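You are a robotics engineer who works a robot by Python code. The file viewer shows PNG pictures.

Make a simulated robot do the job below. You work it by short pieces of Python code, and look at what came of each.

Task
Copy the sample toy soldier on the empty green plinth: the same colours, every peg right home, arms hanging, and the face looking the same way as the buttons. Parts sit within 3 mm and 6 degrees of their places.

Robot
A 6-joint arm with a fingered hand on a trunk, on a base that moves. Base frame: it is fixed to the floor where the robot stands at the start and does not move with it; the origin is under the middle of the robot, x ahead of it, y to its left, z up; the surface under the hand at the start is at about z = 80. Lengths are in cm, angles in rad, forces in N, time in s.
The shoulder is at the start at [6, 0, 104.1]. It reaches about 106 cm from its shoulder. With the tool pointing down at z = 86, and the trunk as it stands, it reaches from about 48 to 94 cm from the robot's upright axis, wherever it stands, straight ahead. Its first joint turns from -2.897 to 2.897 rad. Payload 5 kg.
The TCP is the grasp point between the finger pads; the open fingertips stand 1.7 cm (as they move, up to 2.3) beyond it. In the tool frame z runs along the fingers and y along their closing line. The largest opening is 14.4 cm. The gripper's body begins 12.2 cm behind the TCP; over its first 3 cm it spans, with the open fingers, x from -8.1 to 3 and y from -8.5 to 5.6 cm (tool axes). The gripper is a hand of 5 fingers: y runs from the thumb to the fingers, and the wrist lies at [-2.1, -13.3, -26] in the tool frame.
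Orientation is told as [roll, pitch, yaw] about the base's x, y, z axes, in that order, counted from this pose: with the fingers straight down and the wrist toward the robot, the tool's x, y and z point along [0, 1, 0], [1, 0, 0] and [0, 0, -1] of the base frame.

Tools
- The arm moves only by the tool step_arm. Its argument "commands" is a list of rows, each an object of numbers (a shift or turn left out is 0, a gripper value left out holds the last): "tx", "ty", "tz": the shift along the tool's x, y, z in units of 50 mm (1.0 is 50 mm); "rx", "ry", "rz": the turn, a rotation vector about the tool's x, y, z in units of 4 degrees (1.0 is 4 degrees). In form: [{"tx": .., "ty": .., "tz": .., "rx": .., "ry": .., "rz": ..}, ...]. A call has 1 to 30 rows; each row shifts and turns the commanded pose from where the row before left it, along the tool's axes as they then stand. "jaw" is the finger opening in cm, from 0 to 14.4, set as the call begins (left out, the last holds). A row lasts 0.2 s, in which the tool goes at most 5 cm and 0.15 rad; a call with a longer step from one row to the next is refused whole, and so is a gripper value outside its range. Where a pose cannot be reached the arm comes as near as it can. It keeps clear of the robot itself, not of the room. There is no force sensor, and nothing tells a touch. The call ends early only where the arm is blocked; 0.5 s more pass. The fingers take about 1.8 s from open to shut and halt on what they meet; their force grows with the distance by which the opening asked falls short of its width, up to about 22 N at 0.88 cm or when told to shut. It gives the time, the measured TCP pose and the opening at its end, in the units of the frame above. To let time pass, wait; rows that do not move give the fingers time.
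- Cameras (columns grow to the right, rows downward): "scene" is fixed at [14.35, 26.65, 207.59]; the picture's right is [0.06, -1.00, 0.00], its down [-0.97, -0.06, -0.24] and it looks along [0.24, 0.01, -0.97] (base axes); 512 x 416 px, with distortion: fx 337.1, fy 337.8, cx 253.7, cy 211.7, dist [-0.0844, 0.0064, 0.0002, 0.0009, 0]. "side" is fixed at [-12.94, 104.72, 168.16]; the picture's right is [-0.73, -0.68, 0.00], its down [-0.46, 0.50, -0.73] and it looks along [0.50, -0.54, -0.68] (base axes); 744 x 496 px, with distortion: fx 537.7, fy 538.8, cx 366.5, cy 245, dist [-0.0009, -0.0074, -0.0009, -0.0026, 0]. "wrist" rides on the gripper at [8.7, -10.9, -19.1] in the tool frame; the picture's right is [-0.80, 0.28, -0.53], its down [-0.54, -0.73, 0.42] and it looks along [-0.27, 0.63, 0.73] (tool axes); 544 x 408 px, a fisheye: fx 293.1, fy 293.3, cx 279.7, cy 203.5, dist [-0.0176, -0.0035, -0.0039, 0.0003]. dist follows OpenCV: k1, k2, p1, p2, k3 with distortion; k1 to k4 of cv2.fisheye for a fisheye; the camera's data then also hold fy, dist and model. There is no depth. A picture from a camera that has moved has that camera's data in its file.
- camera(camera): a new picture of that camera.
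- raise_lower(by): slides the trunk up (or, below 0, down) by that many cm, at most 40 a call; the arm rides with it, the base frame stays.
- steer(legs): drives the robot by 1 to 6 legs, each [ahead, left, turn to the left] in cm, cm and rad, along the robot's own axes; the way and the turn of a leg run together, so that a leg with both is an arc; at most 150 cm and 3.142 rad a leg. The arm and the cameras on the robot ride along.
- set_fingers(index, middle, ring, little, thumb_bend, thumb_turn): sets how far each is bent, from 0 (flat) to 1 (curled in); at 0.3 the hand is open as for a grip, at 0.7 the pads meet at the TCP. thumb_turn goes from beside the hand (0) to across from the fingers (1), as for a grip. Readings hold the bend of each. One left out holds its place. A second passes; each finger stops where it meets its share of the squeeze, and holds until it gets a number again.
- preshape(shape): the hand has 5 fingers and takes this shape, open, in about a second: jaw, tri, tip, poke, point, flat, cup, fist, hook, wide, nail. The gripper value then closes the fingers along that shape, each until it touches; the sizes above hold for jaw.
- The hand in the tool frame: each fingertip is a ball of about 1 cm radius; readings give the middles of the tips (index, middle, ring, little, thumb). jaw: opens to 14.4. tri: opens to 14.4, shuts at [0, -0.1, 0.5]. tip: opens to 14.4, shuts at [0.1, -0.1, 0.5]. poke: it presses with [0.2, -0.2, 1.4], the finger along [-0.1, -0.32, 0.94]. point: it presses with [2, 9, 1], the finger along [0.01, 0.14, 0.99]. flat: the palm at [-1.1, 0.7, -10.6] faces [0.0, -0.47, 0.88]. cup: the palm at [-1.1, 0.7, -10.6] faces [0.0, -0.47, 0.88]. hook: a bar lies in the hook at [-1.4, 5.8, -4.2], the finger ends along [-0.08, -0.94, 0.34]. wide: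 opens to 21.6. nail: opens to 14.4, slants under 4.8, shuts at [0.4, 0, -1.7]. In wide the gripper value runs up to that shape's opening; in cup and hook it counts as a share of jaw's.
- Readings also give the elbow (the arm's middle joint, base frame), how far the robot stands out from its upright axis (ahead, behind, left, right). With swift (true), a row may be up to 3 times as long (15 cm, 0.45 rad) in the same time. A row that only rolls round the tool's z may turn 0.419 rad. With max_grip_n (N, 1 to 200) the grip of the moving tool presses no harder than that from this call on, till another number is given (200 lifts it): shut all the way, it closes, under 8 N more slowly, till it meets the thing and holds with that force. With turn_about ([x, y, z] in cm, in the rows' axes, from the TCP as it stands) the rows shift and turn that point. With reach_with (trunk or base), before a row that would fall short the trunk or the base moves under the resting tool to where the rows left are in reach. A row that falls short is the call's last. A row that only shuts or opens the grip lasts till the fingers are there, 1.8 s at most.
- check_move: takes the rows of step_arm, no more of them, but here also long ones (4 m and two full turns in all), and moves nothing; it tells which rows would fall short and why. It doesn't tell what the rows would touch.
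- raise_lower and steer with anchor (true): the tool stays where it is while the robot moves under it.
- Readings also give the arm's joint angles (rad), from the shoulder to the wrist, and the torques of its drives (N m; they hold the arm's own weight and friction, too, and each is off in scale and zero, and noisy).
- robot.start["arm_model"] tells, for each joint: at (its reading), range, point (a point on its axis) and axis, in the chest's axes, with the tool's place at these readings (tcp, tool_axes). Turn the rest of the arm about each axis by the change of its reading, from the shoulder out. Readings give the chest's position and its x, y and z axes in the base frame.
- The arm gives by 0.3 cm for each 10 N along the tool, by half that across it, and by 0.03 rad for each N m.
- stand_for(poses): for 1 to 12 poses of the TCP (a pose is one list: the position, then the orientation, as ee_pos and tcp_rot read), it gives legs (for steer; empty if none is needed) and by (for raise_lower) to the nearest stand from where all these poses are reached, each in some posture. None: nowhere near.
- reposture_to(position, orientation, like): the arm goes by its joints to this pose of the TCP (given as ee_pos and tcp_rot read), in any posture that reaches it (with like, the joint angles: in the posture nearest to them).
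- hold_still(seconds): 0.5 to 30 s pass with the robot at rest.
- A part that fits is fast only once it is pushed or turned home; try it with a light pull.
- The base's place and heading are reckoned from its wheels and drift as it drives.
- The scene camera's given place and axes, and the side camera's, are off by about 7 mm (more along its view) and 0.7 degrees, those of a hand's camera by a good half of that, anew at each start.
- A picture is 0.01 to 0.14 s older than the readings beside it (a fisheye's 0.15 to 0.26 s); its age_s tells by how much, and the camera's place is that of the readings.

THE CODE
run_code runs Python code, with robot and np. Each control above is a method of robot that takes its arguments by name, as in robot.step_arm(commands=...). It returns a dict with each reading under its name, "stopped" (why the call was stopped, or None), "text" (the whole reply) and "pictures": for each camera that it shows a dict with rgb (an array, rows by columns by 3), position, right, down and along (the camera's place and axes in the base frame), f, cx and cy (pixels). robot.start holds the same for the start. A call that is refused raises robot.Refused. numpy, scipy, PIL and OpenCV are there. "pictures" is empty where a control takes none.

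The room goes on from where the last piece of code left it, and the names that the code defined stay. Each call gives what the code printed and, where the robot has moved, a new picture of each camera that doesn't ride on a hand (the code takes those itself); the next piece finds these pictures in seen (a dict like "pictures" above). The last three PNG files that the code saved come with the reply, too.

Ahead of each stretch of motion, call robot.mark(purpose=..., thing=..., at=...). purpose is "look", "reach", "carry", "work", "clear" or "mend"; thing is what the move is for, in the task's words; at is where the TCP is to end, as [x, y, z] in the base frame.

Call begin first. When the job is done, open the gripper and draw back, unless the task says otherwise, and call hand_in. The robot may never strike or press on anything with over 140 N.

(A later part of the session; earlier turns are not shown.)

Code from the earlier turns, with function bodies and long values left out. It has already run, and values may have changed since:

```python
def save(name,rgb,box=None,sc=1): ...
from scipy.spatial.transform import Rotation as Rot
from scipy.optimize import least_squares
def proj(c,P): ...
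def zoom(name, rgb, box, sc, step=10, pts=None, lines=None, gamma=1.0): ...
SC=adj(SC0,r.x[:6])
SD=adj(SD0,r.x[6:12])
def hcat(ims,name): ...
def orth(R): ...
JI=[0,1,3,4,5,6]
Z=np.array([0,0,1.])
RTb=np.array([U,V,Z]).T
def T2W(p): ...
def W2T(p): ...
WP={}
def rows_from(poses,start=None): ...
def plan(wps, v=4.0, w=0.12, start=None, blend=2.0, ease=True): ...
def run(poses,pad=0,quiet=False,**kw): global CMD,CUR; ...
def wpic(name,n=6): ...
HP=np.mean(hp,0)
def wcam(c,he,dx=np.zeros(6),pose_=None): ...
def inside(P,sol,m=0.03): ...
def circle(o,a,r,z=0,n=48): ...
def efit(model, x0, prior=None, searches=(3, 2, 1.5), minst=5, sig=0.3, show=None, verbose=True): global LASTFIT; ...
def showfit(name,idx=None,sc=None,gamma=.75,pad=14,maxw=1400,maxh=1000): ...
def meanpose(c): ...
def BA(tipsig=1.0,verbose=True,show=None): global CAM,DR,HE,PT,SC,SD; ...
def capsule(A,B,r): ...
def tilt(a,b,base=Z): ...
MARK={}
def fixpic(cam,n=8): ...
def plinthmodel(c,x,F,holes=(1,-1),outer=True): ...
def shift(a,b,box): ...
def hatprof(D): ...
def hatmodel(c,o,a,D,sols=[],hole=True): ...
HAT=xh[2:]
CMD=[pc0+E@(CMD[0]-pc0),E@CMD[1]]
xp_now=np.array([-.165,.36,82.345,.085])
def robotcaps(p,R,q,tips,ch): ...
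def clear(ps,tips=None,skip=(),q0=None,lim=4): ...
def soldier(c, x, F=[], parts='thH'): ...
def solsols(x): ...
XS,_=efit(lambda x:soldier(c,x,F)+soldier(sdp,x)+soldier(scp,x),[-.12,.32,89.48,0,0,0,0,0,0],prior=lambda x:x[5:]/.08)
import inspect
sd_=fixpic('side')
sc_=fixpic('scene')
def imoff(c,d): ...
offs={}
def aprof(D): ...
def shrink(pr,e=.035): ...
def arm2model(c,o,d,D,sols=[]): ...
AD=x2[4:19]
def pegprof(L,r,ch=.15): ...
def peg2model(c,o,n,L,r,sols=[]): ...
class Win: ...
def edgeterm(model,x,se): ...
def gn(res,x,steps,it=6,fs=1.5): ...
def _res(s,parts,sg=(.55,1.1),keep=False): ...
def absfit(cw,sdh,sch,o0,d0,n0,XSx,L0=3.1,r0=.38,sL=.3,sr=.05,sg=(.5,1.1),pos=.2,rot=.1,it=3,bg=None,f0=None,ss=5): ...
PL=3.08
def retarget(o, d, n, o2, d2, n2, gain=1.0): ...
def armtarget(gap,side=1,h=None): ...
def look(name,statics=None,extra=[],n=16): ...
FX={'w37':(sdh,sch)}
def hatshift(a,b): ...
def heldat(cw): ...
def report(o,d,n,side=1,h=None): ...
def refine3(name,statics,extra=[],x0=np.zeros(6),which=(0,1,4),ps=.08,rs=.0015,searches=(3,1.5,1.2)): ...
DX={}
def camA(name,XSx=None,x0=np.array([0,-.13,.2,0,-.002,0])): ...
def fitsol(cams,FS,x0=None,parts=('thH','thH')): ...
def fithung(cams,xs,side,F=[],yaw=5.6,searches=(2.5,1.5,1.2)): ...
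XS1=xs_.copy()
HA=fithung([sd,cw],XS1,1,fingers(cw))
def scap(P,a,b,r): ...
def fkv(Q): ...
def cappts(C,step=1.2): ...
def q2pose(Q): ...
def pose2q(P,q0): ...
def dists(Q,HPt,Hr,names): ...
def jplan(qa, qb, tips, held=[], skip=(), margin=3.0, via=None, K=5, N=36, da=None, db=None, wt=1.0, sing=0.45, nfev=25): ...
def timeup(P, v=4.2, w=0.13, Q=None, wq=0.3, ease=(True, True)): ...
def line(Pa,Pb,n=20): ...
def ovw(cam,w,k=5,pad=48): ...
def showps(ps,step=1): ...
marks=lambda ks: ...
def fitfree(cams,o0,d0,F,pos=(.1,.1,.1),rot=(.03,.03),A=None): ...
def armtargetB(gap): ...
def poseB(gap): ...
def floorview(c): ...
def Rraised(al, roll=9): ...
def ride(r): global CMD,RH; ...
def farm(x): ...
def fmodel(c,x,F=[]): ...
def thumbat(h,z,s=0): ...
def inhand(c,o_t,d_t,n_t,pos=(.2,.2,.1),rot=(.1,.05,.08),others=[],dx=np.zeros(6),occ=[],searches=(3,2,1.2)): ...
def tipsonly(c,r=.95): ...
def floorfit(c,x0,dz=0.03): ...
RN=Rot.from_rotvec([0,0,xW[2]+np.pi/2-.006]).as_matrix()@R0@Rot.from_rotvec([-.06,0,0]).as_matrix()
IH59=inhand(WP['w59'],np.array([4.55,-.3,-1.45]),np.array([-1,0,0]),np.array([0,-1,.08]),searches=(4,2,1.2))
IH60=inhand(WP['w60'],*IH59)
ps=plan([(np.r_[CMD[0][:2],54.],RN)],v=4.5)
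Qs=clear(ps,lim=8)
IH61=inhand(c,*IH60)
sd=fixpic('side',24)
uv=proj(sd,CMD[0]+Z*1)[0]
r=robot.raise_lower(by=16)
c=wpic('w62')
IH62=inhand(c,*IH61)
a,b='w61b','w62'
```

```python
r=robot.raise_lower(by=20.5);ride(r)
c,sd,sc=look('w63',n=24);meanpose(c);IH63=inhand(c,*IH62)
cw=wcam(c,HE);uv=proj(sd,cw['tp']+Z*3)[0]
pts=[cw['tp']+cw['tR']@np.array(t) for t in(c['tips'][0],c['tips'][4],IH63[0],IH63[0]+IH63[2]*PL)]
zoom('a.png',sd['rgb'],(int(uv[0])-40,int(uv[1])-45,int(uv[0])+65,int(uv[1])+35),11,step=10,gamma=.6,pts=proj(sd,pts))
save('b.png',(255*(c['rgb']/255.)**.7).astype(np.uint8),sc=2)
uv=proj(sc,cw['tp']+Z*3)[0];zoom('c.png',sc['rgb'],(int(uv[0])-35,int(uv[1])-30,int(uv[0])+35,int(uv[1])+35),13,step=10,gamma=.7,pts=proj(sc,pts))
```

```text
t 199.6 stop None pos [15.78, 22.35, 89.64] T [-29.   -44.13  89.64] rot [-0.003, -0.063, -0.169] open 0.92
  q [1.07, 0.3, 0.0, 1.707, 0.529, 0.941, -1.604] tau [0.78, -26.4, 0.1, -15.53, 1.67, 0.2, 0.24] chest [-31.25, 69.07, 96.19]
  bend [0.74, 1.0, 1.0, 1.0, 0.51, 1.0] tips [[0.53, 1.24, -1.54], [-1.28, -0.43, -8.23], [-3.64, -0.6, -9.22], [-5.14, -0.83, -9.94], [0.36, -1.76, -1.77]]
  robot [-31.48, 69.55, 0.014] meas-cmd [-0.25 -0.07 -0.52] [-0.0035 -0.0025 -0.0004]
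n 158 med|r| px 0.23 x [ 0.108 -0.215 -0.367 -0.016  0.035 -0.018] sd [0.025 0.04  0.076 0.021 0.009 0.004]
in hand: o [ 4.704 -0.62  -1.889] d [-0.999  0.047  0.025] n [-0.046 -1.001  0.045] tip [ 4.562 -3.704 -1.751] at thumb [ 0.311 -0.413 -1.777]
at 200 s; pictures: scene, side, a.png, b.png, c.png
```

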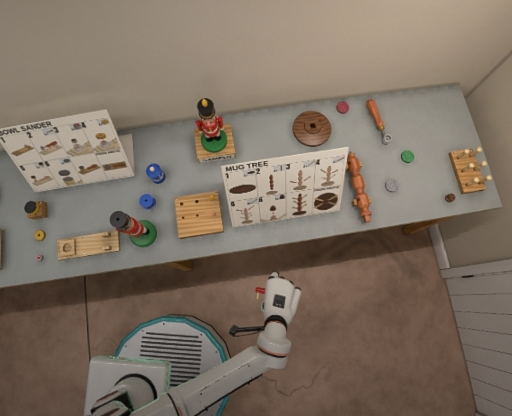

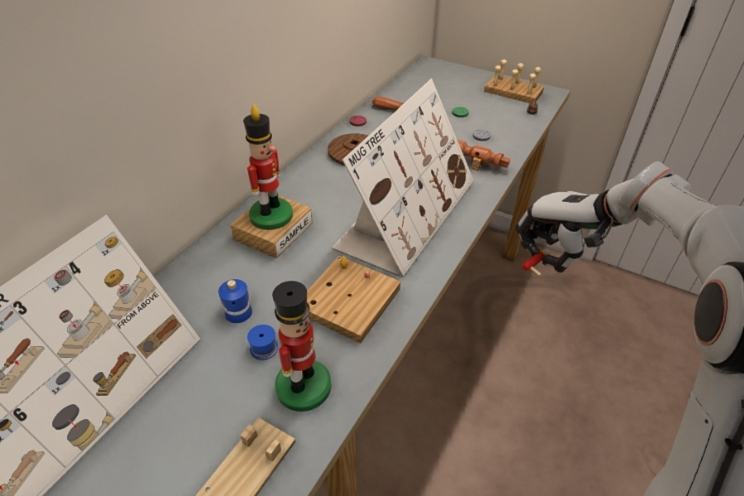

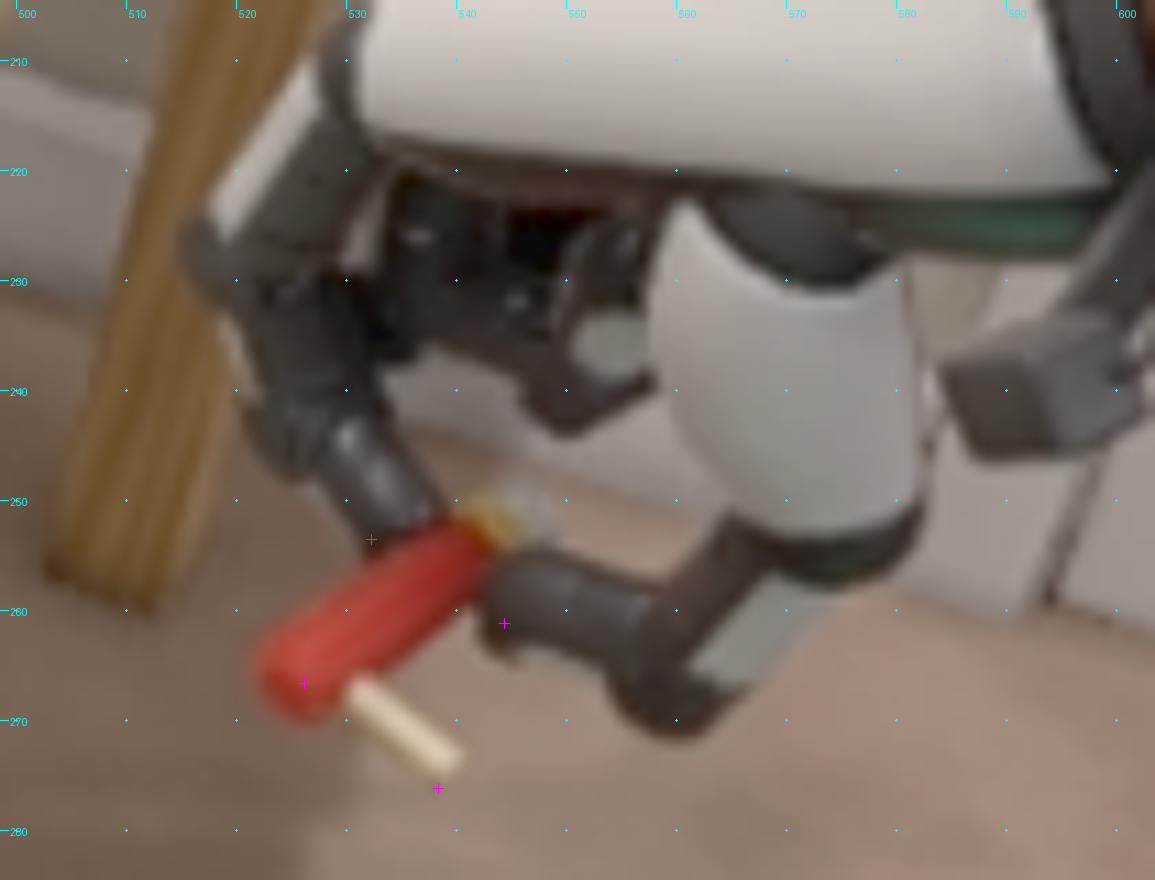

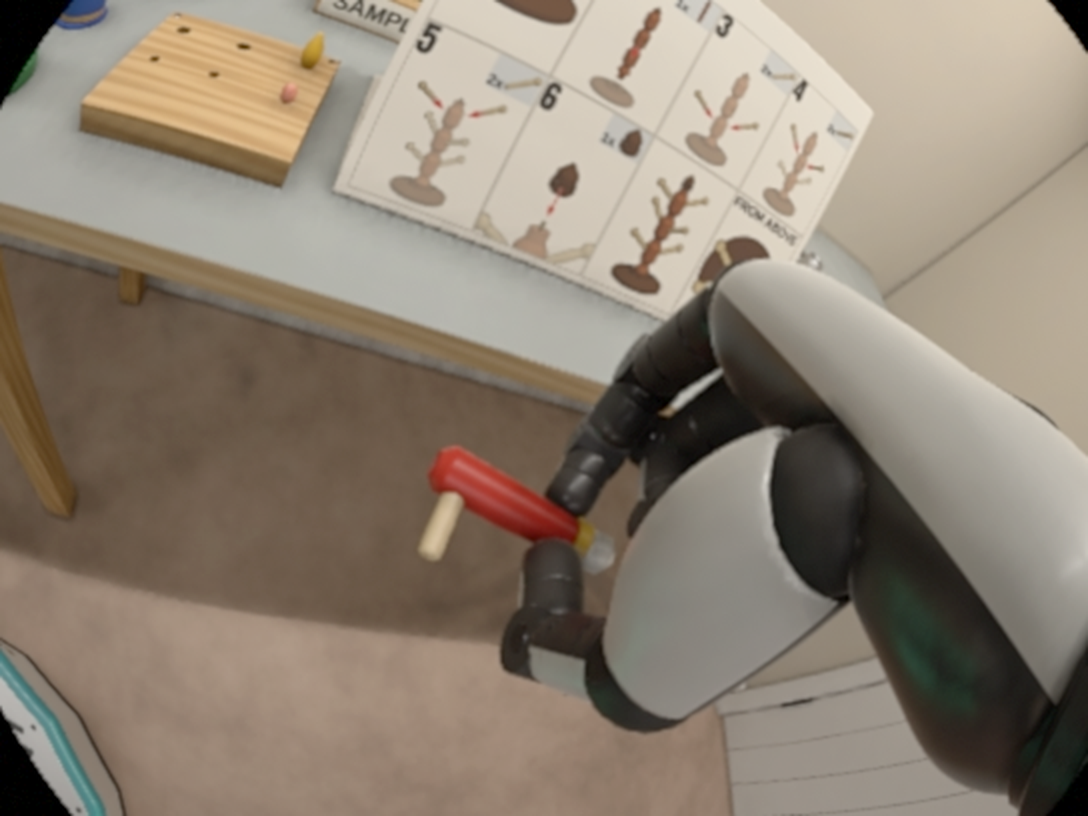

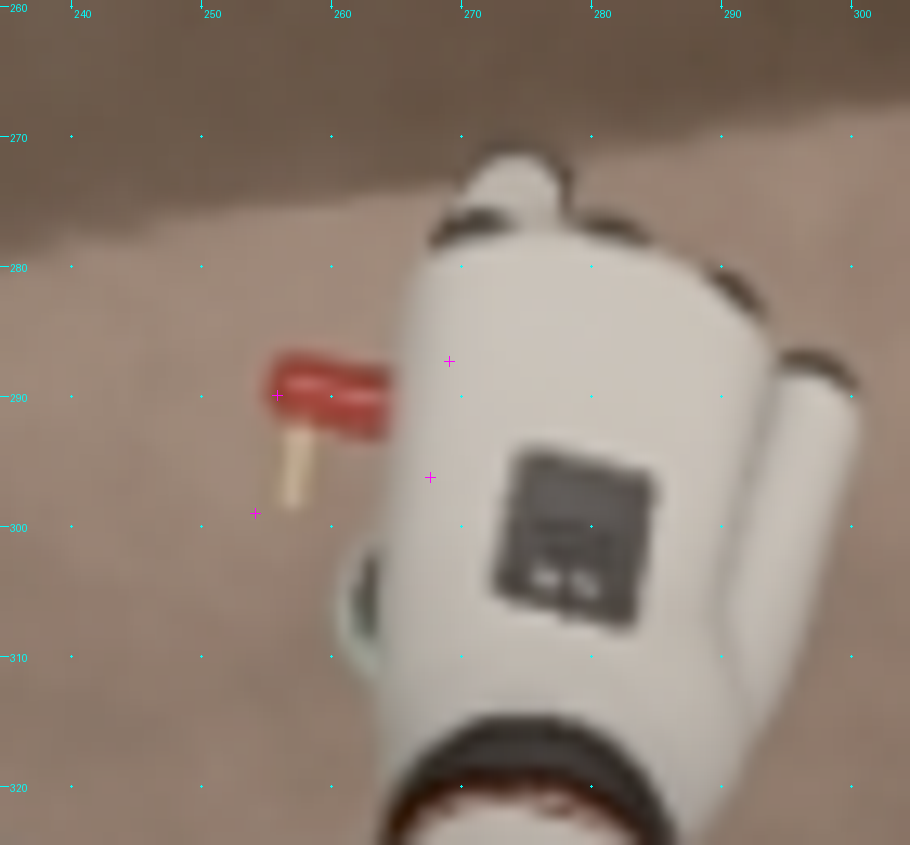

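```python
MARK['ah2']=[(T2W([3.15,-21.635,82.72]),.42,20)]
def nailcaps(c,r=1.0):
    p,R=c['tp'],c['tR'];t=c['tips'];J=[[t[0],t[0]+[0,2.0,-1.0],np.array([.8,5.8,-4.6]),np.array([1.2,4.6,-8.8])],[t[4],np.array([.3,-5.1,-2.7]),np.array([.2,-6.0,-6.2])]]
    S=[capsule(p+R@a,p+R@b,r+.1*k) for L in J for k,(a,b) in enumerate(zip(L[:-1],L[1:]))]
    S+=[capsule(p+R@np.array([.2,-5.6,-7.6]),p+R@np.array([0,-3.8,-11.]),2.1)]
    for x in(.8,-2.1,-5.4): S.append(capsule(p+R@np.array([x,3.4,-10.2]),p+R@np.array([x*.6-.85,-4.5,-16]),2.6))
    return S
def joint(name,statics,IH,x0,fixed,ps=(.3,.3,.15),rs=.006,pos=(.15,.15,.2),rot=(.06,.05,.05),occ=[],searches=(4,2.5,1.5,1.2),extra=None):
    c0=WP[name];meanpose(c0);o_t,d_t,n_t=IH;n_t=n_t-d_t*(n_t@d_t);n_t=n_t/np.linalg.norm(n_t);d_t=d_t/np.linalg.norm(d_t)
    def f(x):
        Rr=Rot.from_rotvec(x[9:12]).as_matrix();return o_t+x[6:9],Rr@d_t,Rr@n_t
    def m(x):
        cw=wcam(c0,HE,x[:6]);p,R=cw['tp'],cw['tR'];o,d,n=f(x);o=p+R@o;d=R@d;n=R@n;F=nailcaps(cw,.97);A=[(o,d,shrink(aprof(AD))),(o,n,pegprof(PL,.38))]
        L=[g(cw,F+[capsule(o-d*.3,o+d*6,1.05),capsule(o,o+n*2.9,.55)]) for g in statics]
        for k in[cw]+fixed: L+=[arm2model(k,o,d,AD,F+occ+A[1:]),peg2model(k,o,n,PL,.39,F+occ+A[:1])]
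        return L
    X0=np.r_[x0,np.zeros(6)];sp=np.r_[ps,[rs]*3,pos,rot]
    x,s=efit(m,X0,prior=lambda x:(x-X0)/sp*2,searches=searches,minst=4);CAM[name]=cw=wcam(c0,HE,x[:6]);DX[name]=x[:6];o,d,n=f(x)
    print(name,'TCP T',W2T(cw['tp']).round(2),'-cmd',(RTb.T@(cw['tp']-c0['cmd'][0])).round(2));print('in hand: o',o.round(3),'d',d.round(3),'n',n.round(3),'tip',(o+n*PL).round(3),'at pinch',(o+d*4.3).round(3));return cw,(o,d,n)
c=WP['w63']
obs={'rh1':(91.8,15.2),'rh2':(122,23.2),'ah1':(77.3,29.5),'ah2':(107,37.2)}
r_=least_squares(lambda x:np.r_[np.concatenate([proj(wcam(c,HE,x),MARK[k][0][0])[0]-uv for k,uv in obs.items()]),x[:3]/[1,1,.15]*.3,x[3:]/.008*.3],np.zeros(6));print(r_.x.round(3),r_.fun[:8].round(1))
cw,IH=joint('w63',[marks(['rh1','rh2','ah1','ah2'])],IH62,np.r_[0.15,-.8,.05,0,0,0]*0+r_.x,[sd,sc]);showfit('a.png',pad=6)
```

```text
[-0.273 -0.702 -0.017  0.002  0.001 -0.004] [ 0.1 -0.1 -0.1  0.1 -0.  -0.1 -0.   0.1]
n 530 med|r| px 0.24 x [ 0.116 -0.736 -0.105 -0.001  0.003 -0.001  0.092 -0.192 -0.327 -0.024  0.032 -0.016] sd [0.046 0.042 0.076 0.004 0.004 0.002 0.021 0.034 0.065 0.018 0.008 0.003]
w63 TCP T [-29.08 -44.85  89.55] -cmd [-0.33 -0.73 -0.61]
in hand: o [ 4.688 -0.597 -1.848] d [-0.999  0.046  0.021] n [-0.045 -0.998  0.053] tip [ 4.55  -3.67  -1.687] at pinch [ 0.393 -0.4   -1.757]
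at 200 s; pictures: a.png
```

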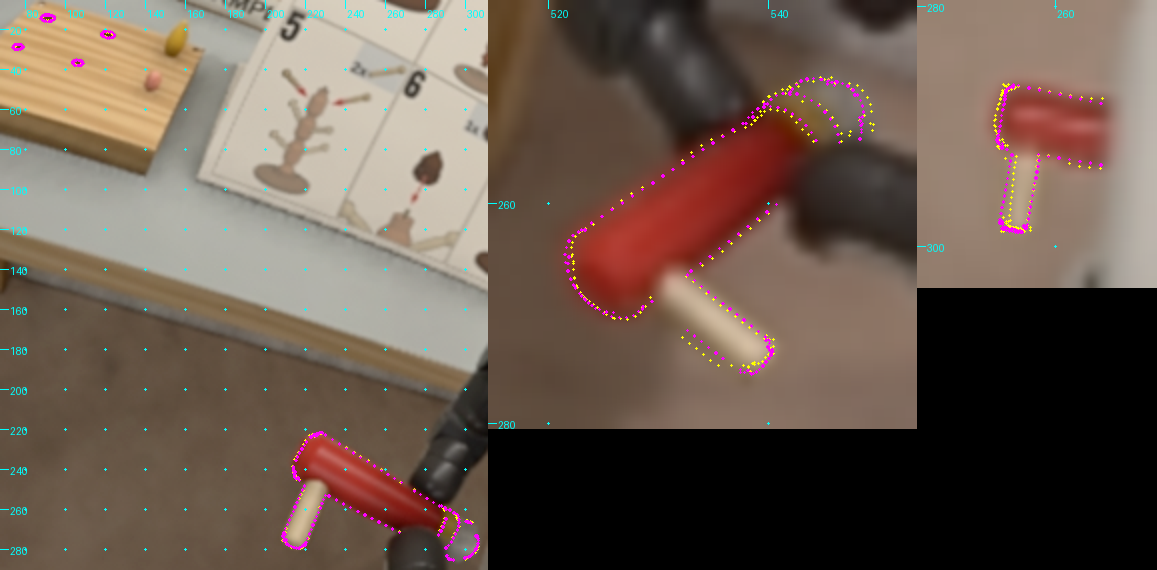

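```python
sdp,scp=[imoff(k,offs[n_]) for k,n_ in zip(FX['pre'],('sd','sc'))]
armAcap=capsule(HA[0]-HA[1]*.2,HA[0]+HA[1]*6,1.05)
xs_,sh=fitsol([sdp,scp],[armAcap],XS1);xs2_,_=fitsol(list(FX['w63']),[armAcap],XS1)
XS3=(xs_+xs2_)/2;xs0,_=fitsol([imoff(sd_,offs['sd']),imoff(sc_,offs['sc'])],[],XS)
print('moved since the first calibration',(XS3-xs0).round(3))
XS3=XS+(XS3-xs0);XS3[2]=XS[2];print(XS3.round(3))
x,s=efit(lambda x:[plinthmodel(k,x,solsols(XS3),holes=()) for k in(sdp,scp)],xp_now,prior=lambda x:(x[2:]-xp_now[2:])/.005)
x0_,s=efit(lambda x:[plinthmodel(k,x,solsols(XS),holes=()) for k in(imoff(sd_,offs['sd']),imoff(sc_,offs['sc']))],xp_now,prior=lambda x:(x[2:]-xp_now[2:])/.005)
xp3=np.array(xp_now)+(x-x0_);print(xp3)
c=WP['w46'];cw=refine3('w46',[lambda c,F:soldier(c,XS3,F,'t')[0],lambda c,F:soldier(c,XS3,F,'h')[0],lambda c,F:soldier(c,XS3,F,'H')[0],lambda c,F:plinthmodel(c,xp3,F+solsols(XS3),holes=())],extra=[capsule(wcam(c,HE)['tp']+wcam(c,HE)['tR']@np.array([0,-4,-8.]),wcam(c,HE)['tp']+wcam(c,HE)['tR']@np.array([0,-4,-11.]),3.)],searches=(4,2,1.2));showfit('a.png')
def holeP(x,XSx):
    az,z,r=x;t=np.arange(36)*2*np.pi/36;a=tilt(*XSx[3:5]);e=RTb@np.array([np.cos(np.radians(az)),np.sin(np.radians(az)),0]);f=np.cross(Z,e);s=r*np.cos(t)
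    P=T2W(XSx[:3])+a*z+np.sqrt(2.875**2-s*s)[:,None]*e+s[:,None]*f+(r*np.sin(t))[:,None]*a;return P,np.roll(P,-1,0)-np.roll(P,1,0)
xh,s=efit(lambda x:[(cw,*holeP(x,XS3),[])],[275.5,6.13,.42],searches=(2,1.5));showfit('b.png',sc=30,pad=8,gamma=.6)
```

```text
soldier [-0.172  0.25  89.474  0.003  0.001  0.024 -0.045  0.085  0.017] shoulder centre [-0.165  0.232 95.604] sd [0.027 0.032 0.025 0.005 0.004]
soldier [-0.176  0.251 89.477  0.002  0.001  0.02  -0.027  0.089  0.009] shoulder centre [-0.17   0.236 95.607] sd [0.026 0.031 0.025 0.004 0.004]
soldier [-0.153  0.327 89.489  0.001  0.002  0.013 -0.001  0.062  0.018] shoulder centre [-0.139  0.321 95.619] sd [0.026 0.024 0.024 0.004 0.004]
moved since the first calibration [-0.02  -0.076 -0.013  0.002 -0.001  0.008 -0.035  0.025 -0.005]
[-0.154  0.239 89.503 -0.001 -0.003  0.039 -0.031  0.122 -0.01 ]
n 292 med|r| px 0.11 x [-0.198  0.281 82.344  0.085] sd [0.016 0.017 0.01  0.01 ]
n 292 med|r| px 0.12 x [-0.195  0.346 82.344  0.085] sd [0.016 0.017 0.01  0.01 ]
[-0.16752296  0.29485313 82.34420923  0.085     ]
n 325 med|r| px 0.23 x [-0.051  0.295  0.11  -0.003  0.001  0.   ] sd [0.015 0.039 0.014 0.003 0.001 0.002]
w46 TCP T [ 0.627 -7.147 94.29 ] -cmd [-0.06  0.18 -0.19]
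n 36 med|r| px 0.15 x [276.64    6.154   0.402] sd [0.331 0.017 0.012]
at 200 s; pictures: a.png, b.png
```

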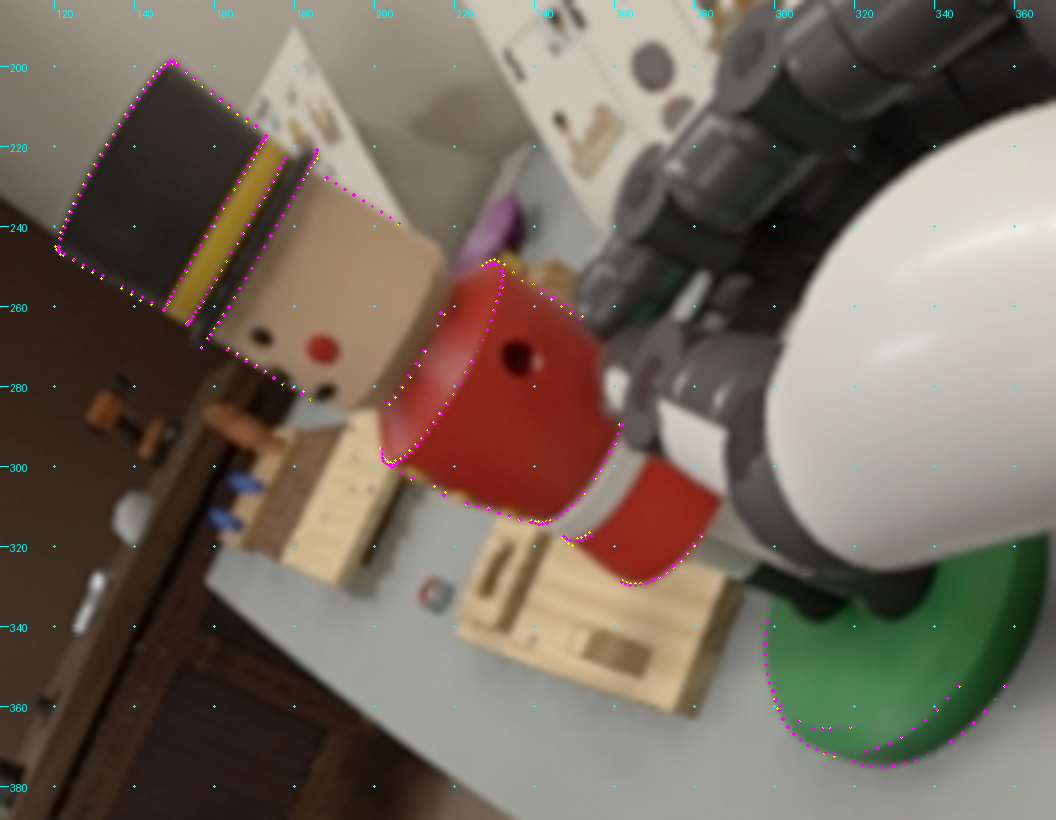

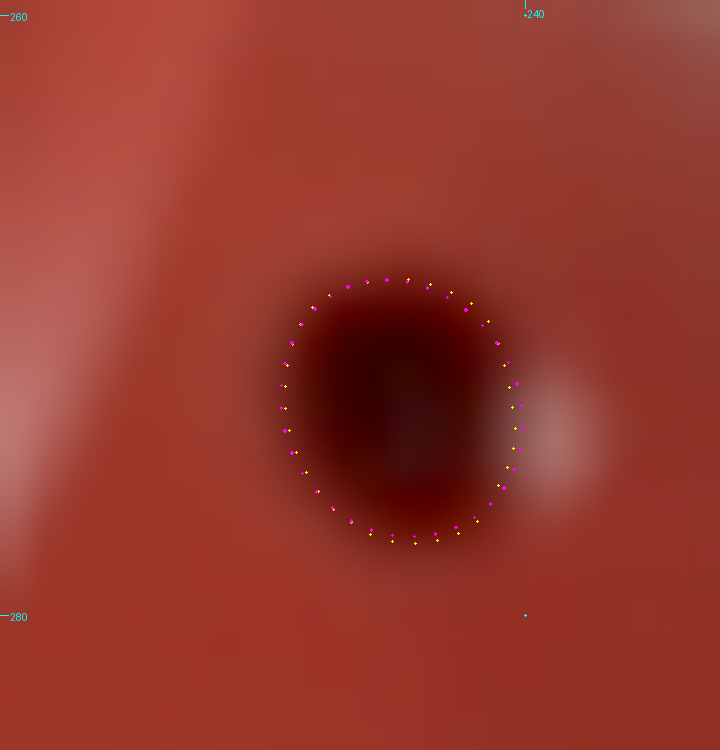

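```python
yawS=np.radians(7.0);uS=np.array([np.cos(yawS),np.sin(yawS),0]);vS=np.array([-uS[1],uS[0],0])
cS=XS3[:3]+RTb.T@tilt(*XS3[3:5])*6.11;print(cS)
IHm=(np.array([4.65,-.5,-1.66]),IH[1],IH[2])
def poseR(al,gap,IH,h=None):
    h=cS if h is None else h
    a=np.radians(al);d=RTb@(-np.sin(a)*uS-np.cos(a)*Z);n=RTb@vS;o=T2W(h-vS*(2.875+PL+gap));o_t,d_t,n_t=IH
    R=orth(np.array([d,n,np.cross(d,n)]).T@np.array([d_t,n_t,np.cross(d_t,n_t)]));return o-R@o_t,R
def soldist(P):
    # distance of T points to the figure (profile of revolution)
    pr=np.array([(2.89,89.5),(2.47,91.45),(2.47,92.5),(2.95,93.2),(2.98,95.9),(2.88,96.6),(1.8,97.5),(2.42,98.3),(2.42,101.8),(2.8,101.85),(2.8,102.1),(2.5,102.2),(2.7,106),(0,106)]);Q=np.vstack([np.linspace(a,b,20) for a,b in zip(pr[:-1],pr[1:])])
    r=np.hypot(P[:,0]-cS[0],P[:,1]-cS[1]);return np.hypot(r[:,None]-Q[:,0],P[:,2:3]-Q[:,1]).min(1)*np.where(r<np.interp(P[:,2],Q[:-20,1],Q[:-20,0],0,0),-1,1)
tipsN=WP['w63']['tips']
def capsT(P,tips=None):
    S=nailcaps({'tp':P[0],'tR':P[1],'tips':tipsN if tips is None else tips});return S
def minclear(P,tips=None):
    out=[]
    for o,a,pr in capsT(P,tips):
        L=pr[4][1];out.append((soldist(np.array([W2T(o+a*t) for t in np.linspace(0,L,12)]))-pr[3][0]).min())
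    return np.round(out,2)
for al in(85,78,72,66,60): print(al,np.min([minclear(poseR(al,g,IHm)) for g in np.linspace(-2.2,4,14)],0))
def armcaps(P):
    q=pose2q(P,[-.05,.04,0,1.92,-.79,.93,1.45]);C=robotcaps(P[0],P[1],q,tipsN,np.array(CUR['chest position']))[-9:];return [capsule(a,b,r*.85) for a,b,r in C if np.linalg.norm(b-a)>0],q
for g in(8,6,4.5,3,1,0):
    P=poseR(72,g,IHm);A,q=armcaps(P);S=capsT(P)+A+solsols(XS3);o=P[0]+P[1]@IHm[0];n=P[1]@IHm[2];pts=np.array([o+n*PL,o+n*2,o]);cam={'position':P[0]+P[1]@HP}
    def vis(c,pts):
        d=np.asarray(c['position'])-pts;L=np.linalg.norm(d,axis=1,keepdims=True);t=np.arange(.5,min(L.min()-3,70),.2);Qq=pts[:,None]+(d/L)[:,None]*t[None,:,None]
        return ~np.any([inside(Qq,so).any(1) for so in S],0)
    print(g,q[JI].round(2),'side',vis(SD,pts),'scene',vis(SC,pts),'wrist',vis(cam,pts),'cam',W2T(cam['position']).round(1),'hat',soldist(W2T(cam['position'])[None]).round(1))
```

```text
[-0.17295299  0.24352894 95.61290232]
85 [ 2.77  4.44  5.96  0.28  0.23 -0.25  1.2   2.91  4.93]
78 [2.72 4.46 6.3  0.29 0.24 0.56 2.19 4.01 6.07]
72 [2.65 4.44 6.64 0.29 0.26 1.27 3.17 5.05 7.11]
66 [2.56 4.41 6.96 0.23 0.24 1.78 4.19 6.1  8.19]
60 [2.44 4.35 6.96 0.12 0.18 2.17 4.9  6.71 8.83]
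8 [ 0.08  0.14  1.84 -0.89  0.91  1.43] side [ True  True  True] scene [ True  True  True] wrist [ True  True  True] cam [ -0.4  -4.7 114.1] hat [8.4]
6 [ 0.04  0.12  1.87 -0.91  0.94  1.46] side [ True  True  True] scene [ True  True  True] wrist [ True  True  True] cam [ -0.6  -2.7 114.1] hat [8.1]
4.5 [ 0.01  0.11  1.89 -0.92  0.95  1.49] side [ True  True  True] scene [ True  True  True] wrist [ True  True  True] cam [ -0.8  -1.2 114.1] hat [8.1]
3 [-0.02  0.09  1.9  -0.94  0.97  1.52] side [ True  True  True] scene [ True  True  True] wrist [False  True  True] cam [ -1.    0.3 114.1] hat [8.1]
1 [-0.06  0.08  1.92 -0.96  1.    1.55] side [False  True  True] scene [ True  True  True] wrist [False False False] cam [ -1.2   2.3 114.1] hat [8.1]
0 [-0.08  0.07  1.93 -0.96  1.01  1.57] side [False False False] scene [ True  True  True] wrist [False False False] cam [ -1.4   3.3 114.1] hat [8.2]
at 200 s; pictures: none, as the robot has not moved
```

```python
AL=70
OFF=RTb@np.array([-.25,-.72,-.55])   # real minus commanded
def tocmd(P): return (P[0]-OFF,P[1])
qnow=pose2q(CMD,CUR['joint angles']);Ph=tocmd(poseR(AL,4.5,IHm));qb=pose2q(Ph,[0,.11,0,1.89,-.92,.95,1.49])
heldR=[(IHm[0]-IHm[1]*.3,IHm[0]+IHm[1]*5.9,.92),(IHm[0],IHm[0]+IHm[2]*2.8,.42),(np.array([.3,-5.1,-2.7]),np.array([.2,-6,-6.2]),1.4)]
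res4=[]
for dv in([0,0,0,0,0,0,0],[0,-.1,0,0,0,-.25,0]):
    res4.append(jplan(qnow,qb,tipsN,heldR,via=[(qnow+qb)/2+dv],db=RTb@(vS*.9+uS*.4),margin=4.5,K=5,sing=.55))
Q4=res4[1];ps4=timeup(q2pose(Q4),v=3.2,w=.11,Q=Q4,wq=.17);showps(ps4,2);Qs=clear(ps4,lim=6);print(Qs[::3][:,JI].round(2))
rr=robot.check_move(commands=rows_from(ps4[:30]));print(len(ps4),rr['text'][:100])
```

```text
cost 6.3 len 43 turn 1.17 min|q6| 0.68 {'soldier': (2.8, 299)}
cost 6.3 len 43 turn 1.17 min|q6| 0.68 {'soldier': (2.8, 299)}
0 [-27.9 -43.2  90.3] x [0.41 0.91 0.01] z [ 0.05 -0.01 -1.  ]
2 [-24.7 -39.7  90.9] x [0.52 0.85 0.04] z [ 0.02  0.04 -1.  ]
4 [-21.8 -36.3  91.4] x [0.61 0.79 0.07] z [ 0.02  0.08 -1.  ]
6 [-18.9 -32.9  91.8] x [0.7  0.71 0.1 ] z [ 0.03  0.11 -0.99]
8 [-16.2 -29.6  92.2] x [0.77 0.63 0.12] z [ 0.05  0.13 -0.99]
10 [-13.5 -26.3  92.5] x [0.83 0.54 0.15] z [ 0.09  0.15 -0.99]
12 [-10.8 -22.9  92.7] x [0.87 0.45 0.18] z [ 0.13  0.16 -0.98]
14 [ -8.1 -19.3  92.9] x [0.91 0.34 0.22] z [ 0.17  0.16 -0.97]
16 [ -5.4 -15.6  93. ] x [0.94 0.23 0.26] z [ 0.23  0.14 -0.96]
18 [ -2.9 -11.3  93.1] x [0.95 0.1  0.31] z [ 0.29  0.1  -0.95]
end q [-0.    0.09  1.91 -0.92  0.93  1.54] max step [0.07 0.03 0.03 0.09 0.05 0.16] min|q6| 0.68 err 0.0000 
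  clear: {'soldier': (3.2, 'row19', 'thumb3')}
[[ 1.07  0.3   1.71  0.53  0.94 -1.6 ]
 [ 0.92  0.22  1.77  0.39  0.82 -1.17]
 [ 0.77  0.15  1.83  0.19  0.73 -0.68]
 [ 0.62  0.1   1.88 -0.03  0.68 -0.19]
 [ 0.46  0.07  1.9  -0.28  0.68  0.3 ]
 [ 0.29  0.06  1.91 -0.54  0.73  0.8 ]
 [ 0.1   0.08  1.91 -0.8   0.84  1.29]]
20 every row is in reach
fingertips at the last pose, as now bent (base frame): [[34.1, 60.2, 94.0], [3
at 200 s; pictures: scene, side
```

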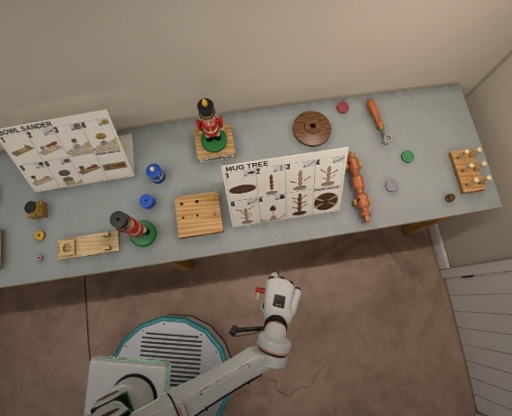

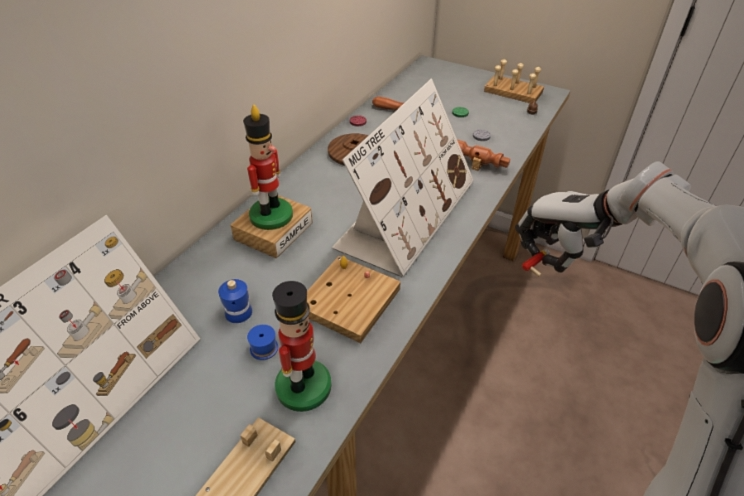

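```python
BG={'side':FX['w63'][0]['rgb'],'scene':FX['w63'][1]['rgb']}
robot.mark(purpose='carry',thing='second arm',at=[float(x) for x in poseR(AL,-2.15,IHm)[0].round(1)])
r=run(ps4)
c,sd,sc=look('w64',n=24);meanpose(c);hatshift('w63','w64')
save('a.png',(255*(c['rgb']/255.)**.8).astype(np.uint8),sc=2)
hcat([zoom(None,sd['rgb'],(275,270,355,350),9,step=10,gamma=.8),zoom(None,sc['rgb'],(110,200,170,250),12,step=10,gamma=.8)],'b.png')
```

```text
t 204.8 stop None pos [33.61, 61.6, 92.51] T [-3.04 -9.72 92.51] rot [0.325, 0.06, -1.251] open 0.81
  q [0.002, 0.072, 0.0, 1.937, -0.934, 0.908, 1.553] tau [0.59, -20.41, 0.09, -15.61, -1.47, -1.08, 0.06] chest [-31.18, 69.23, 96.06]
  bend [0.74, 1.0, 1.0, 1.0, 0.51, 1.0] tips [[0.5, 1.29, -1.65], [-1.23, -0.31, -8.23], [-3.59, -0.66, -9.29], [-5.27, -0.79, -9.96], [0.36, -1.76, -1.77]]
  rows 20 meas-cmd T [-0.56  0.37 -0.57] rot [-0.0042  0.0003  0.0033]
hat shift side (array([ 0.02, -0.  ], dtype=float32), 0.999) scene (array([ 0.18, -0.07], dtype=float32), 0.891) plinth (array([0.05, 0.06], dtype=float32), 0.962)
at 205 s; pictures: scene, side, a.png, b.png
```

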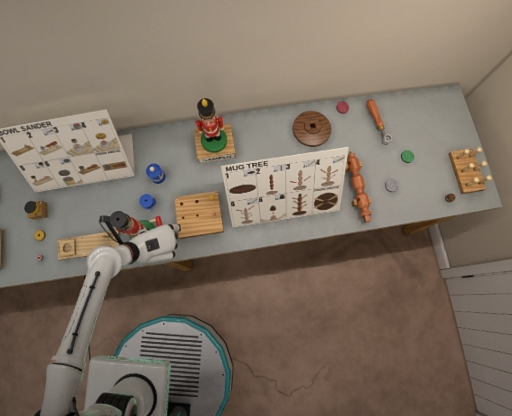

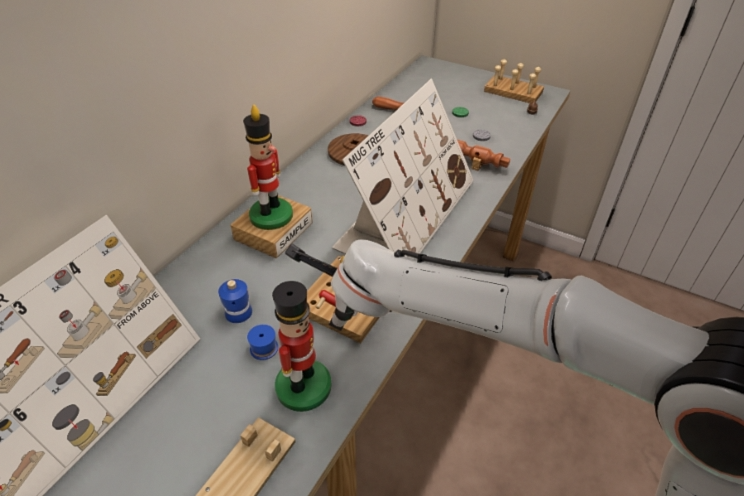

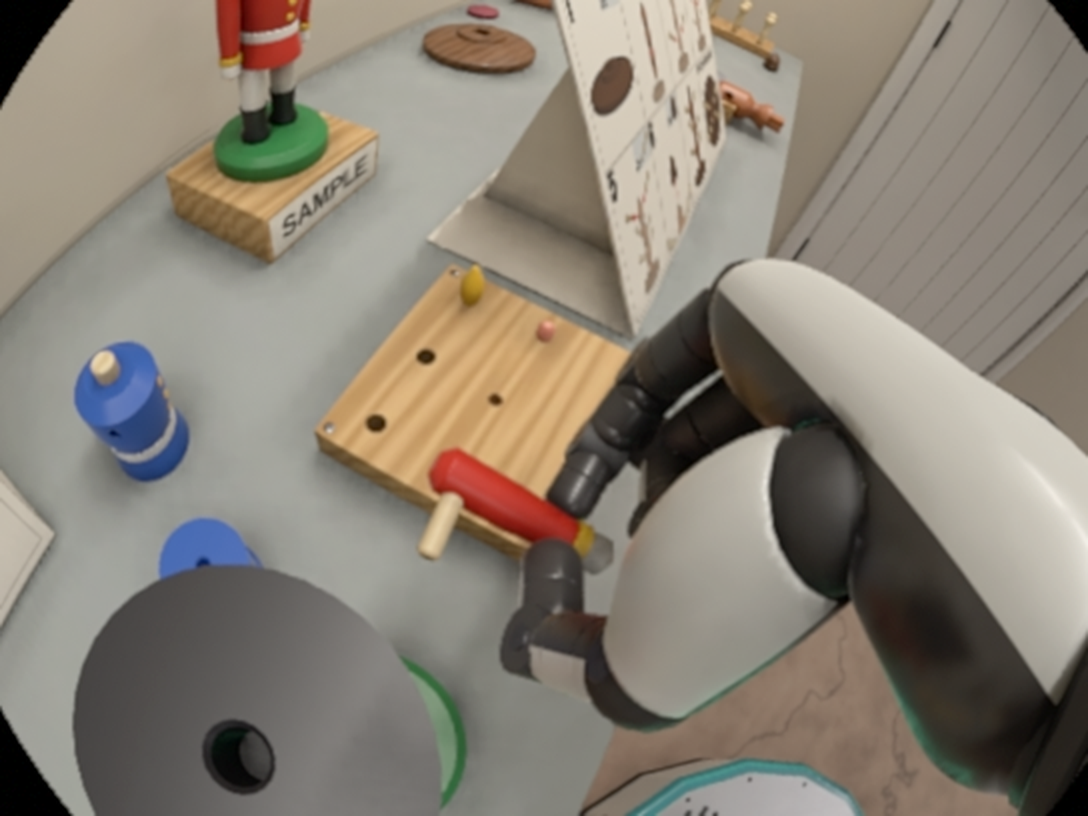

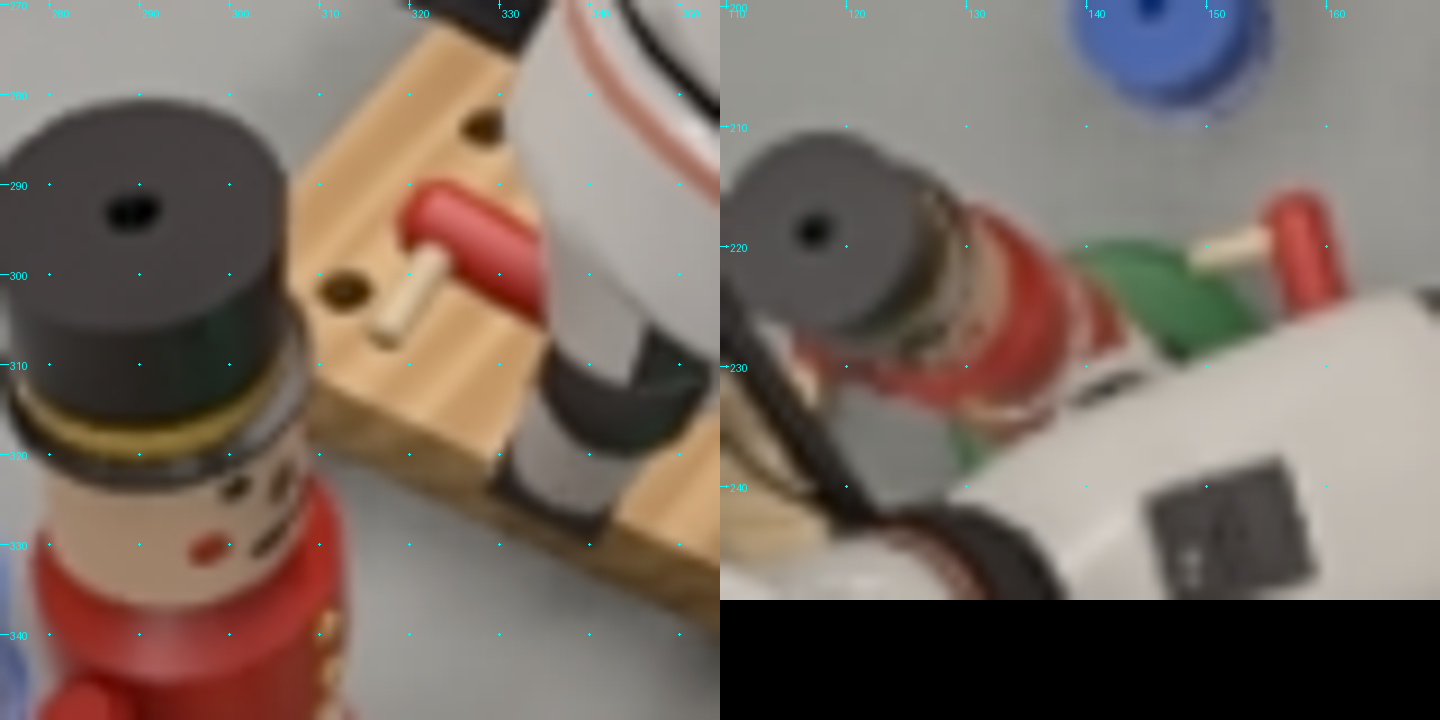

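```python
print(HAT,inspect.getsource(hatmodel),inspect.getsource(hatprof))
c=WP['w64'];oH=T2W(XS3[:3])+tilt(*XS3[3:5])*12.35+RTb@np.r_[XS3[7:9],0];hp=hatprof(HAT);topH=oH+Z*hp[-1][1];print(W2T(topH),hp)
obs=[(MARK['rh1'][0][0],(188,211.5)),(MARK['rh2'][0][0],(213,178.3)),(MARK['ah2'][0][0],(247.5,199.5)),(MARK['bluepeg'][0][0],(52.5,182.5)),(topH,(119.3,378))]
r_=least_squares(lambda x:np.r_[np.concatenate([proj(wcam(c,HE,x),P)[0]-uv for P,uv in obs]),x[:3]/[1,1,.3]*.3,x[3:]/.008*.3],np.zeros(6));print(r_.x.round(3),r_.fun[:10].round(1))
RT_=max(r for r,z in hp if z>hp[-1][1]-.2)
def hattop(c,F): return (c,*circle(topH,Z,RT_,n=72),F)
hs=[(oH,Z,hp)]
statR=[marks(['rh1','rh2','ah1','ah2','bluepeg']),hattop,lambda c,F:plinthmodel(c,xp3,F+solsols(XS3),holes=())]
cw,IH=joint('w64',statR,IHm,r_.x,[sd,sc],occ=solsols(XS3)+armcaps((wcam(c,HE,r_.x)['tp'],wcam(c,HE,r_.x)['tR']))[0]);showfit('a.png',idx=[0],pad=6);showfit('b.png',idx=[1,2],pad=6,sc=20)
def heldR_(cw,IH): return cw['tp']+cw['tR']@IH[0],cw['tR']@IH[1],cw['tR']@IH[2]
def reportR(o,d,n):
    e=W2T(o+n*PL)-cS;eo=W2T(o)-cS;dT=RTb.T@d;nT=RTb.T@n
    print('  tip: gap %.2f du %.2f dz %.2f | root du %.2f dz %.2f | yaw %.1f pitch %.1f swing %.1f'%(-e@vS-2.875,e@uS,e[2],eo@uS,eo[2],np.degrees(nT@uS),np.degrees(nT[2]),np.degrees(np.arctan2(-dT@uS,-dT[2]))))
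reportR(*heldR_(cw,IH))
```

```text
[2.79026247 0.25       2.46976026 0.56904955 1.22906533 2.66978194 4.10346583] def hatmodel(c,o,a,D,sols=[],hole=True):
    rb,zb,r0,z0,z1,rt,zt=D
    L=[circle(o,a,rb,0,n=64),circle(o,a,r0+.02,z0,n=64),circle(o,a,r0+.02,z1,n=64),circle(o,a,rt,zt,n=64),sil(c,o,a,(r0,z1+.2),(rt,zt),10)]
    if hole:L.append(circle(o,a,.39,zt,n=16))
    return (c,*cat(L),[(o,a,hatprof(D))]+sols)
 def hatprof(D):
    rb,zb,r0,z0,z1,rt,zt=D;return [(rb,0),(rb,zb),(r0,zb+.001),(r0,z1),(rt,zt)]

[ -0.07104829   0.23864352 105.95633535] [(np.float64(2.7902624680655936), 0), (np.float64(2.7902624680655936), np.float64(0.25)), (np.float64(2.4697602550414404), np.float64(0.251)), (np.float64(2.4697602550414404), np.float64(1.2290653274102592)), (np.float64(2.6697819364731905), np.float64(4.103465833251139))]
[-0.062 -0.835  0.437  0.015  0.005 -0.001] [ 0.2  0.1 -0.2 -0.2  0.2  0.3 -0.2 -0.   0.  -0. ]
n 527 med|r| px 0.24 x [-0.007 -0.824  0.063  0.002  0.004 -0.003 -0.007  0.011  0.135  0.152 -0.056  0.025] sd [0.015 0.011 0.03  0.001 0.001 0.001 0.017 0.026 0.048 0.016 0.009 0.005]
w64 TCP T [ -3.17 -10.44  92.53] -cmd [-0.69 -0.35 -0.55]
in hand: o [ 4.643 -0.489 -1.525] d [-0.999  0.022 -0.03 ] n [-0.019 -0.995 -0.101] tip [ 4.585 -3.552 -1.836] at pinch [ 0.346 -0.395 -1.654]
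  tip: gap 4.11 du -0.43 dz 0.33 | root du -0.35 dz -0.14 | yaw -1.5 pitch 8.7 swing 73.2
at 205 s; pictures: a.png, b.png
```

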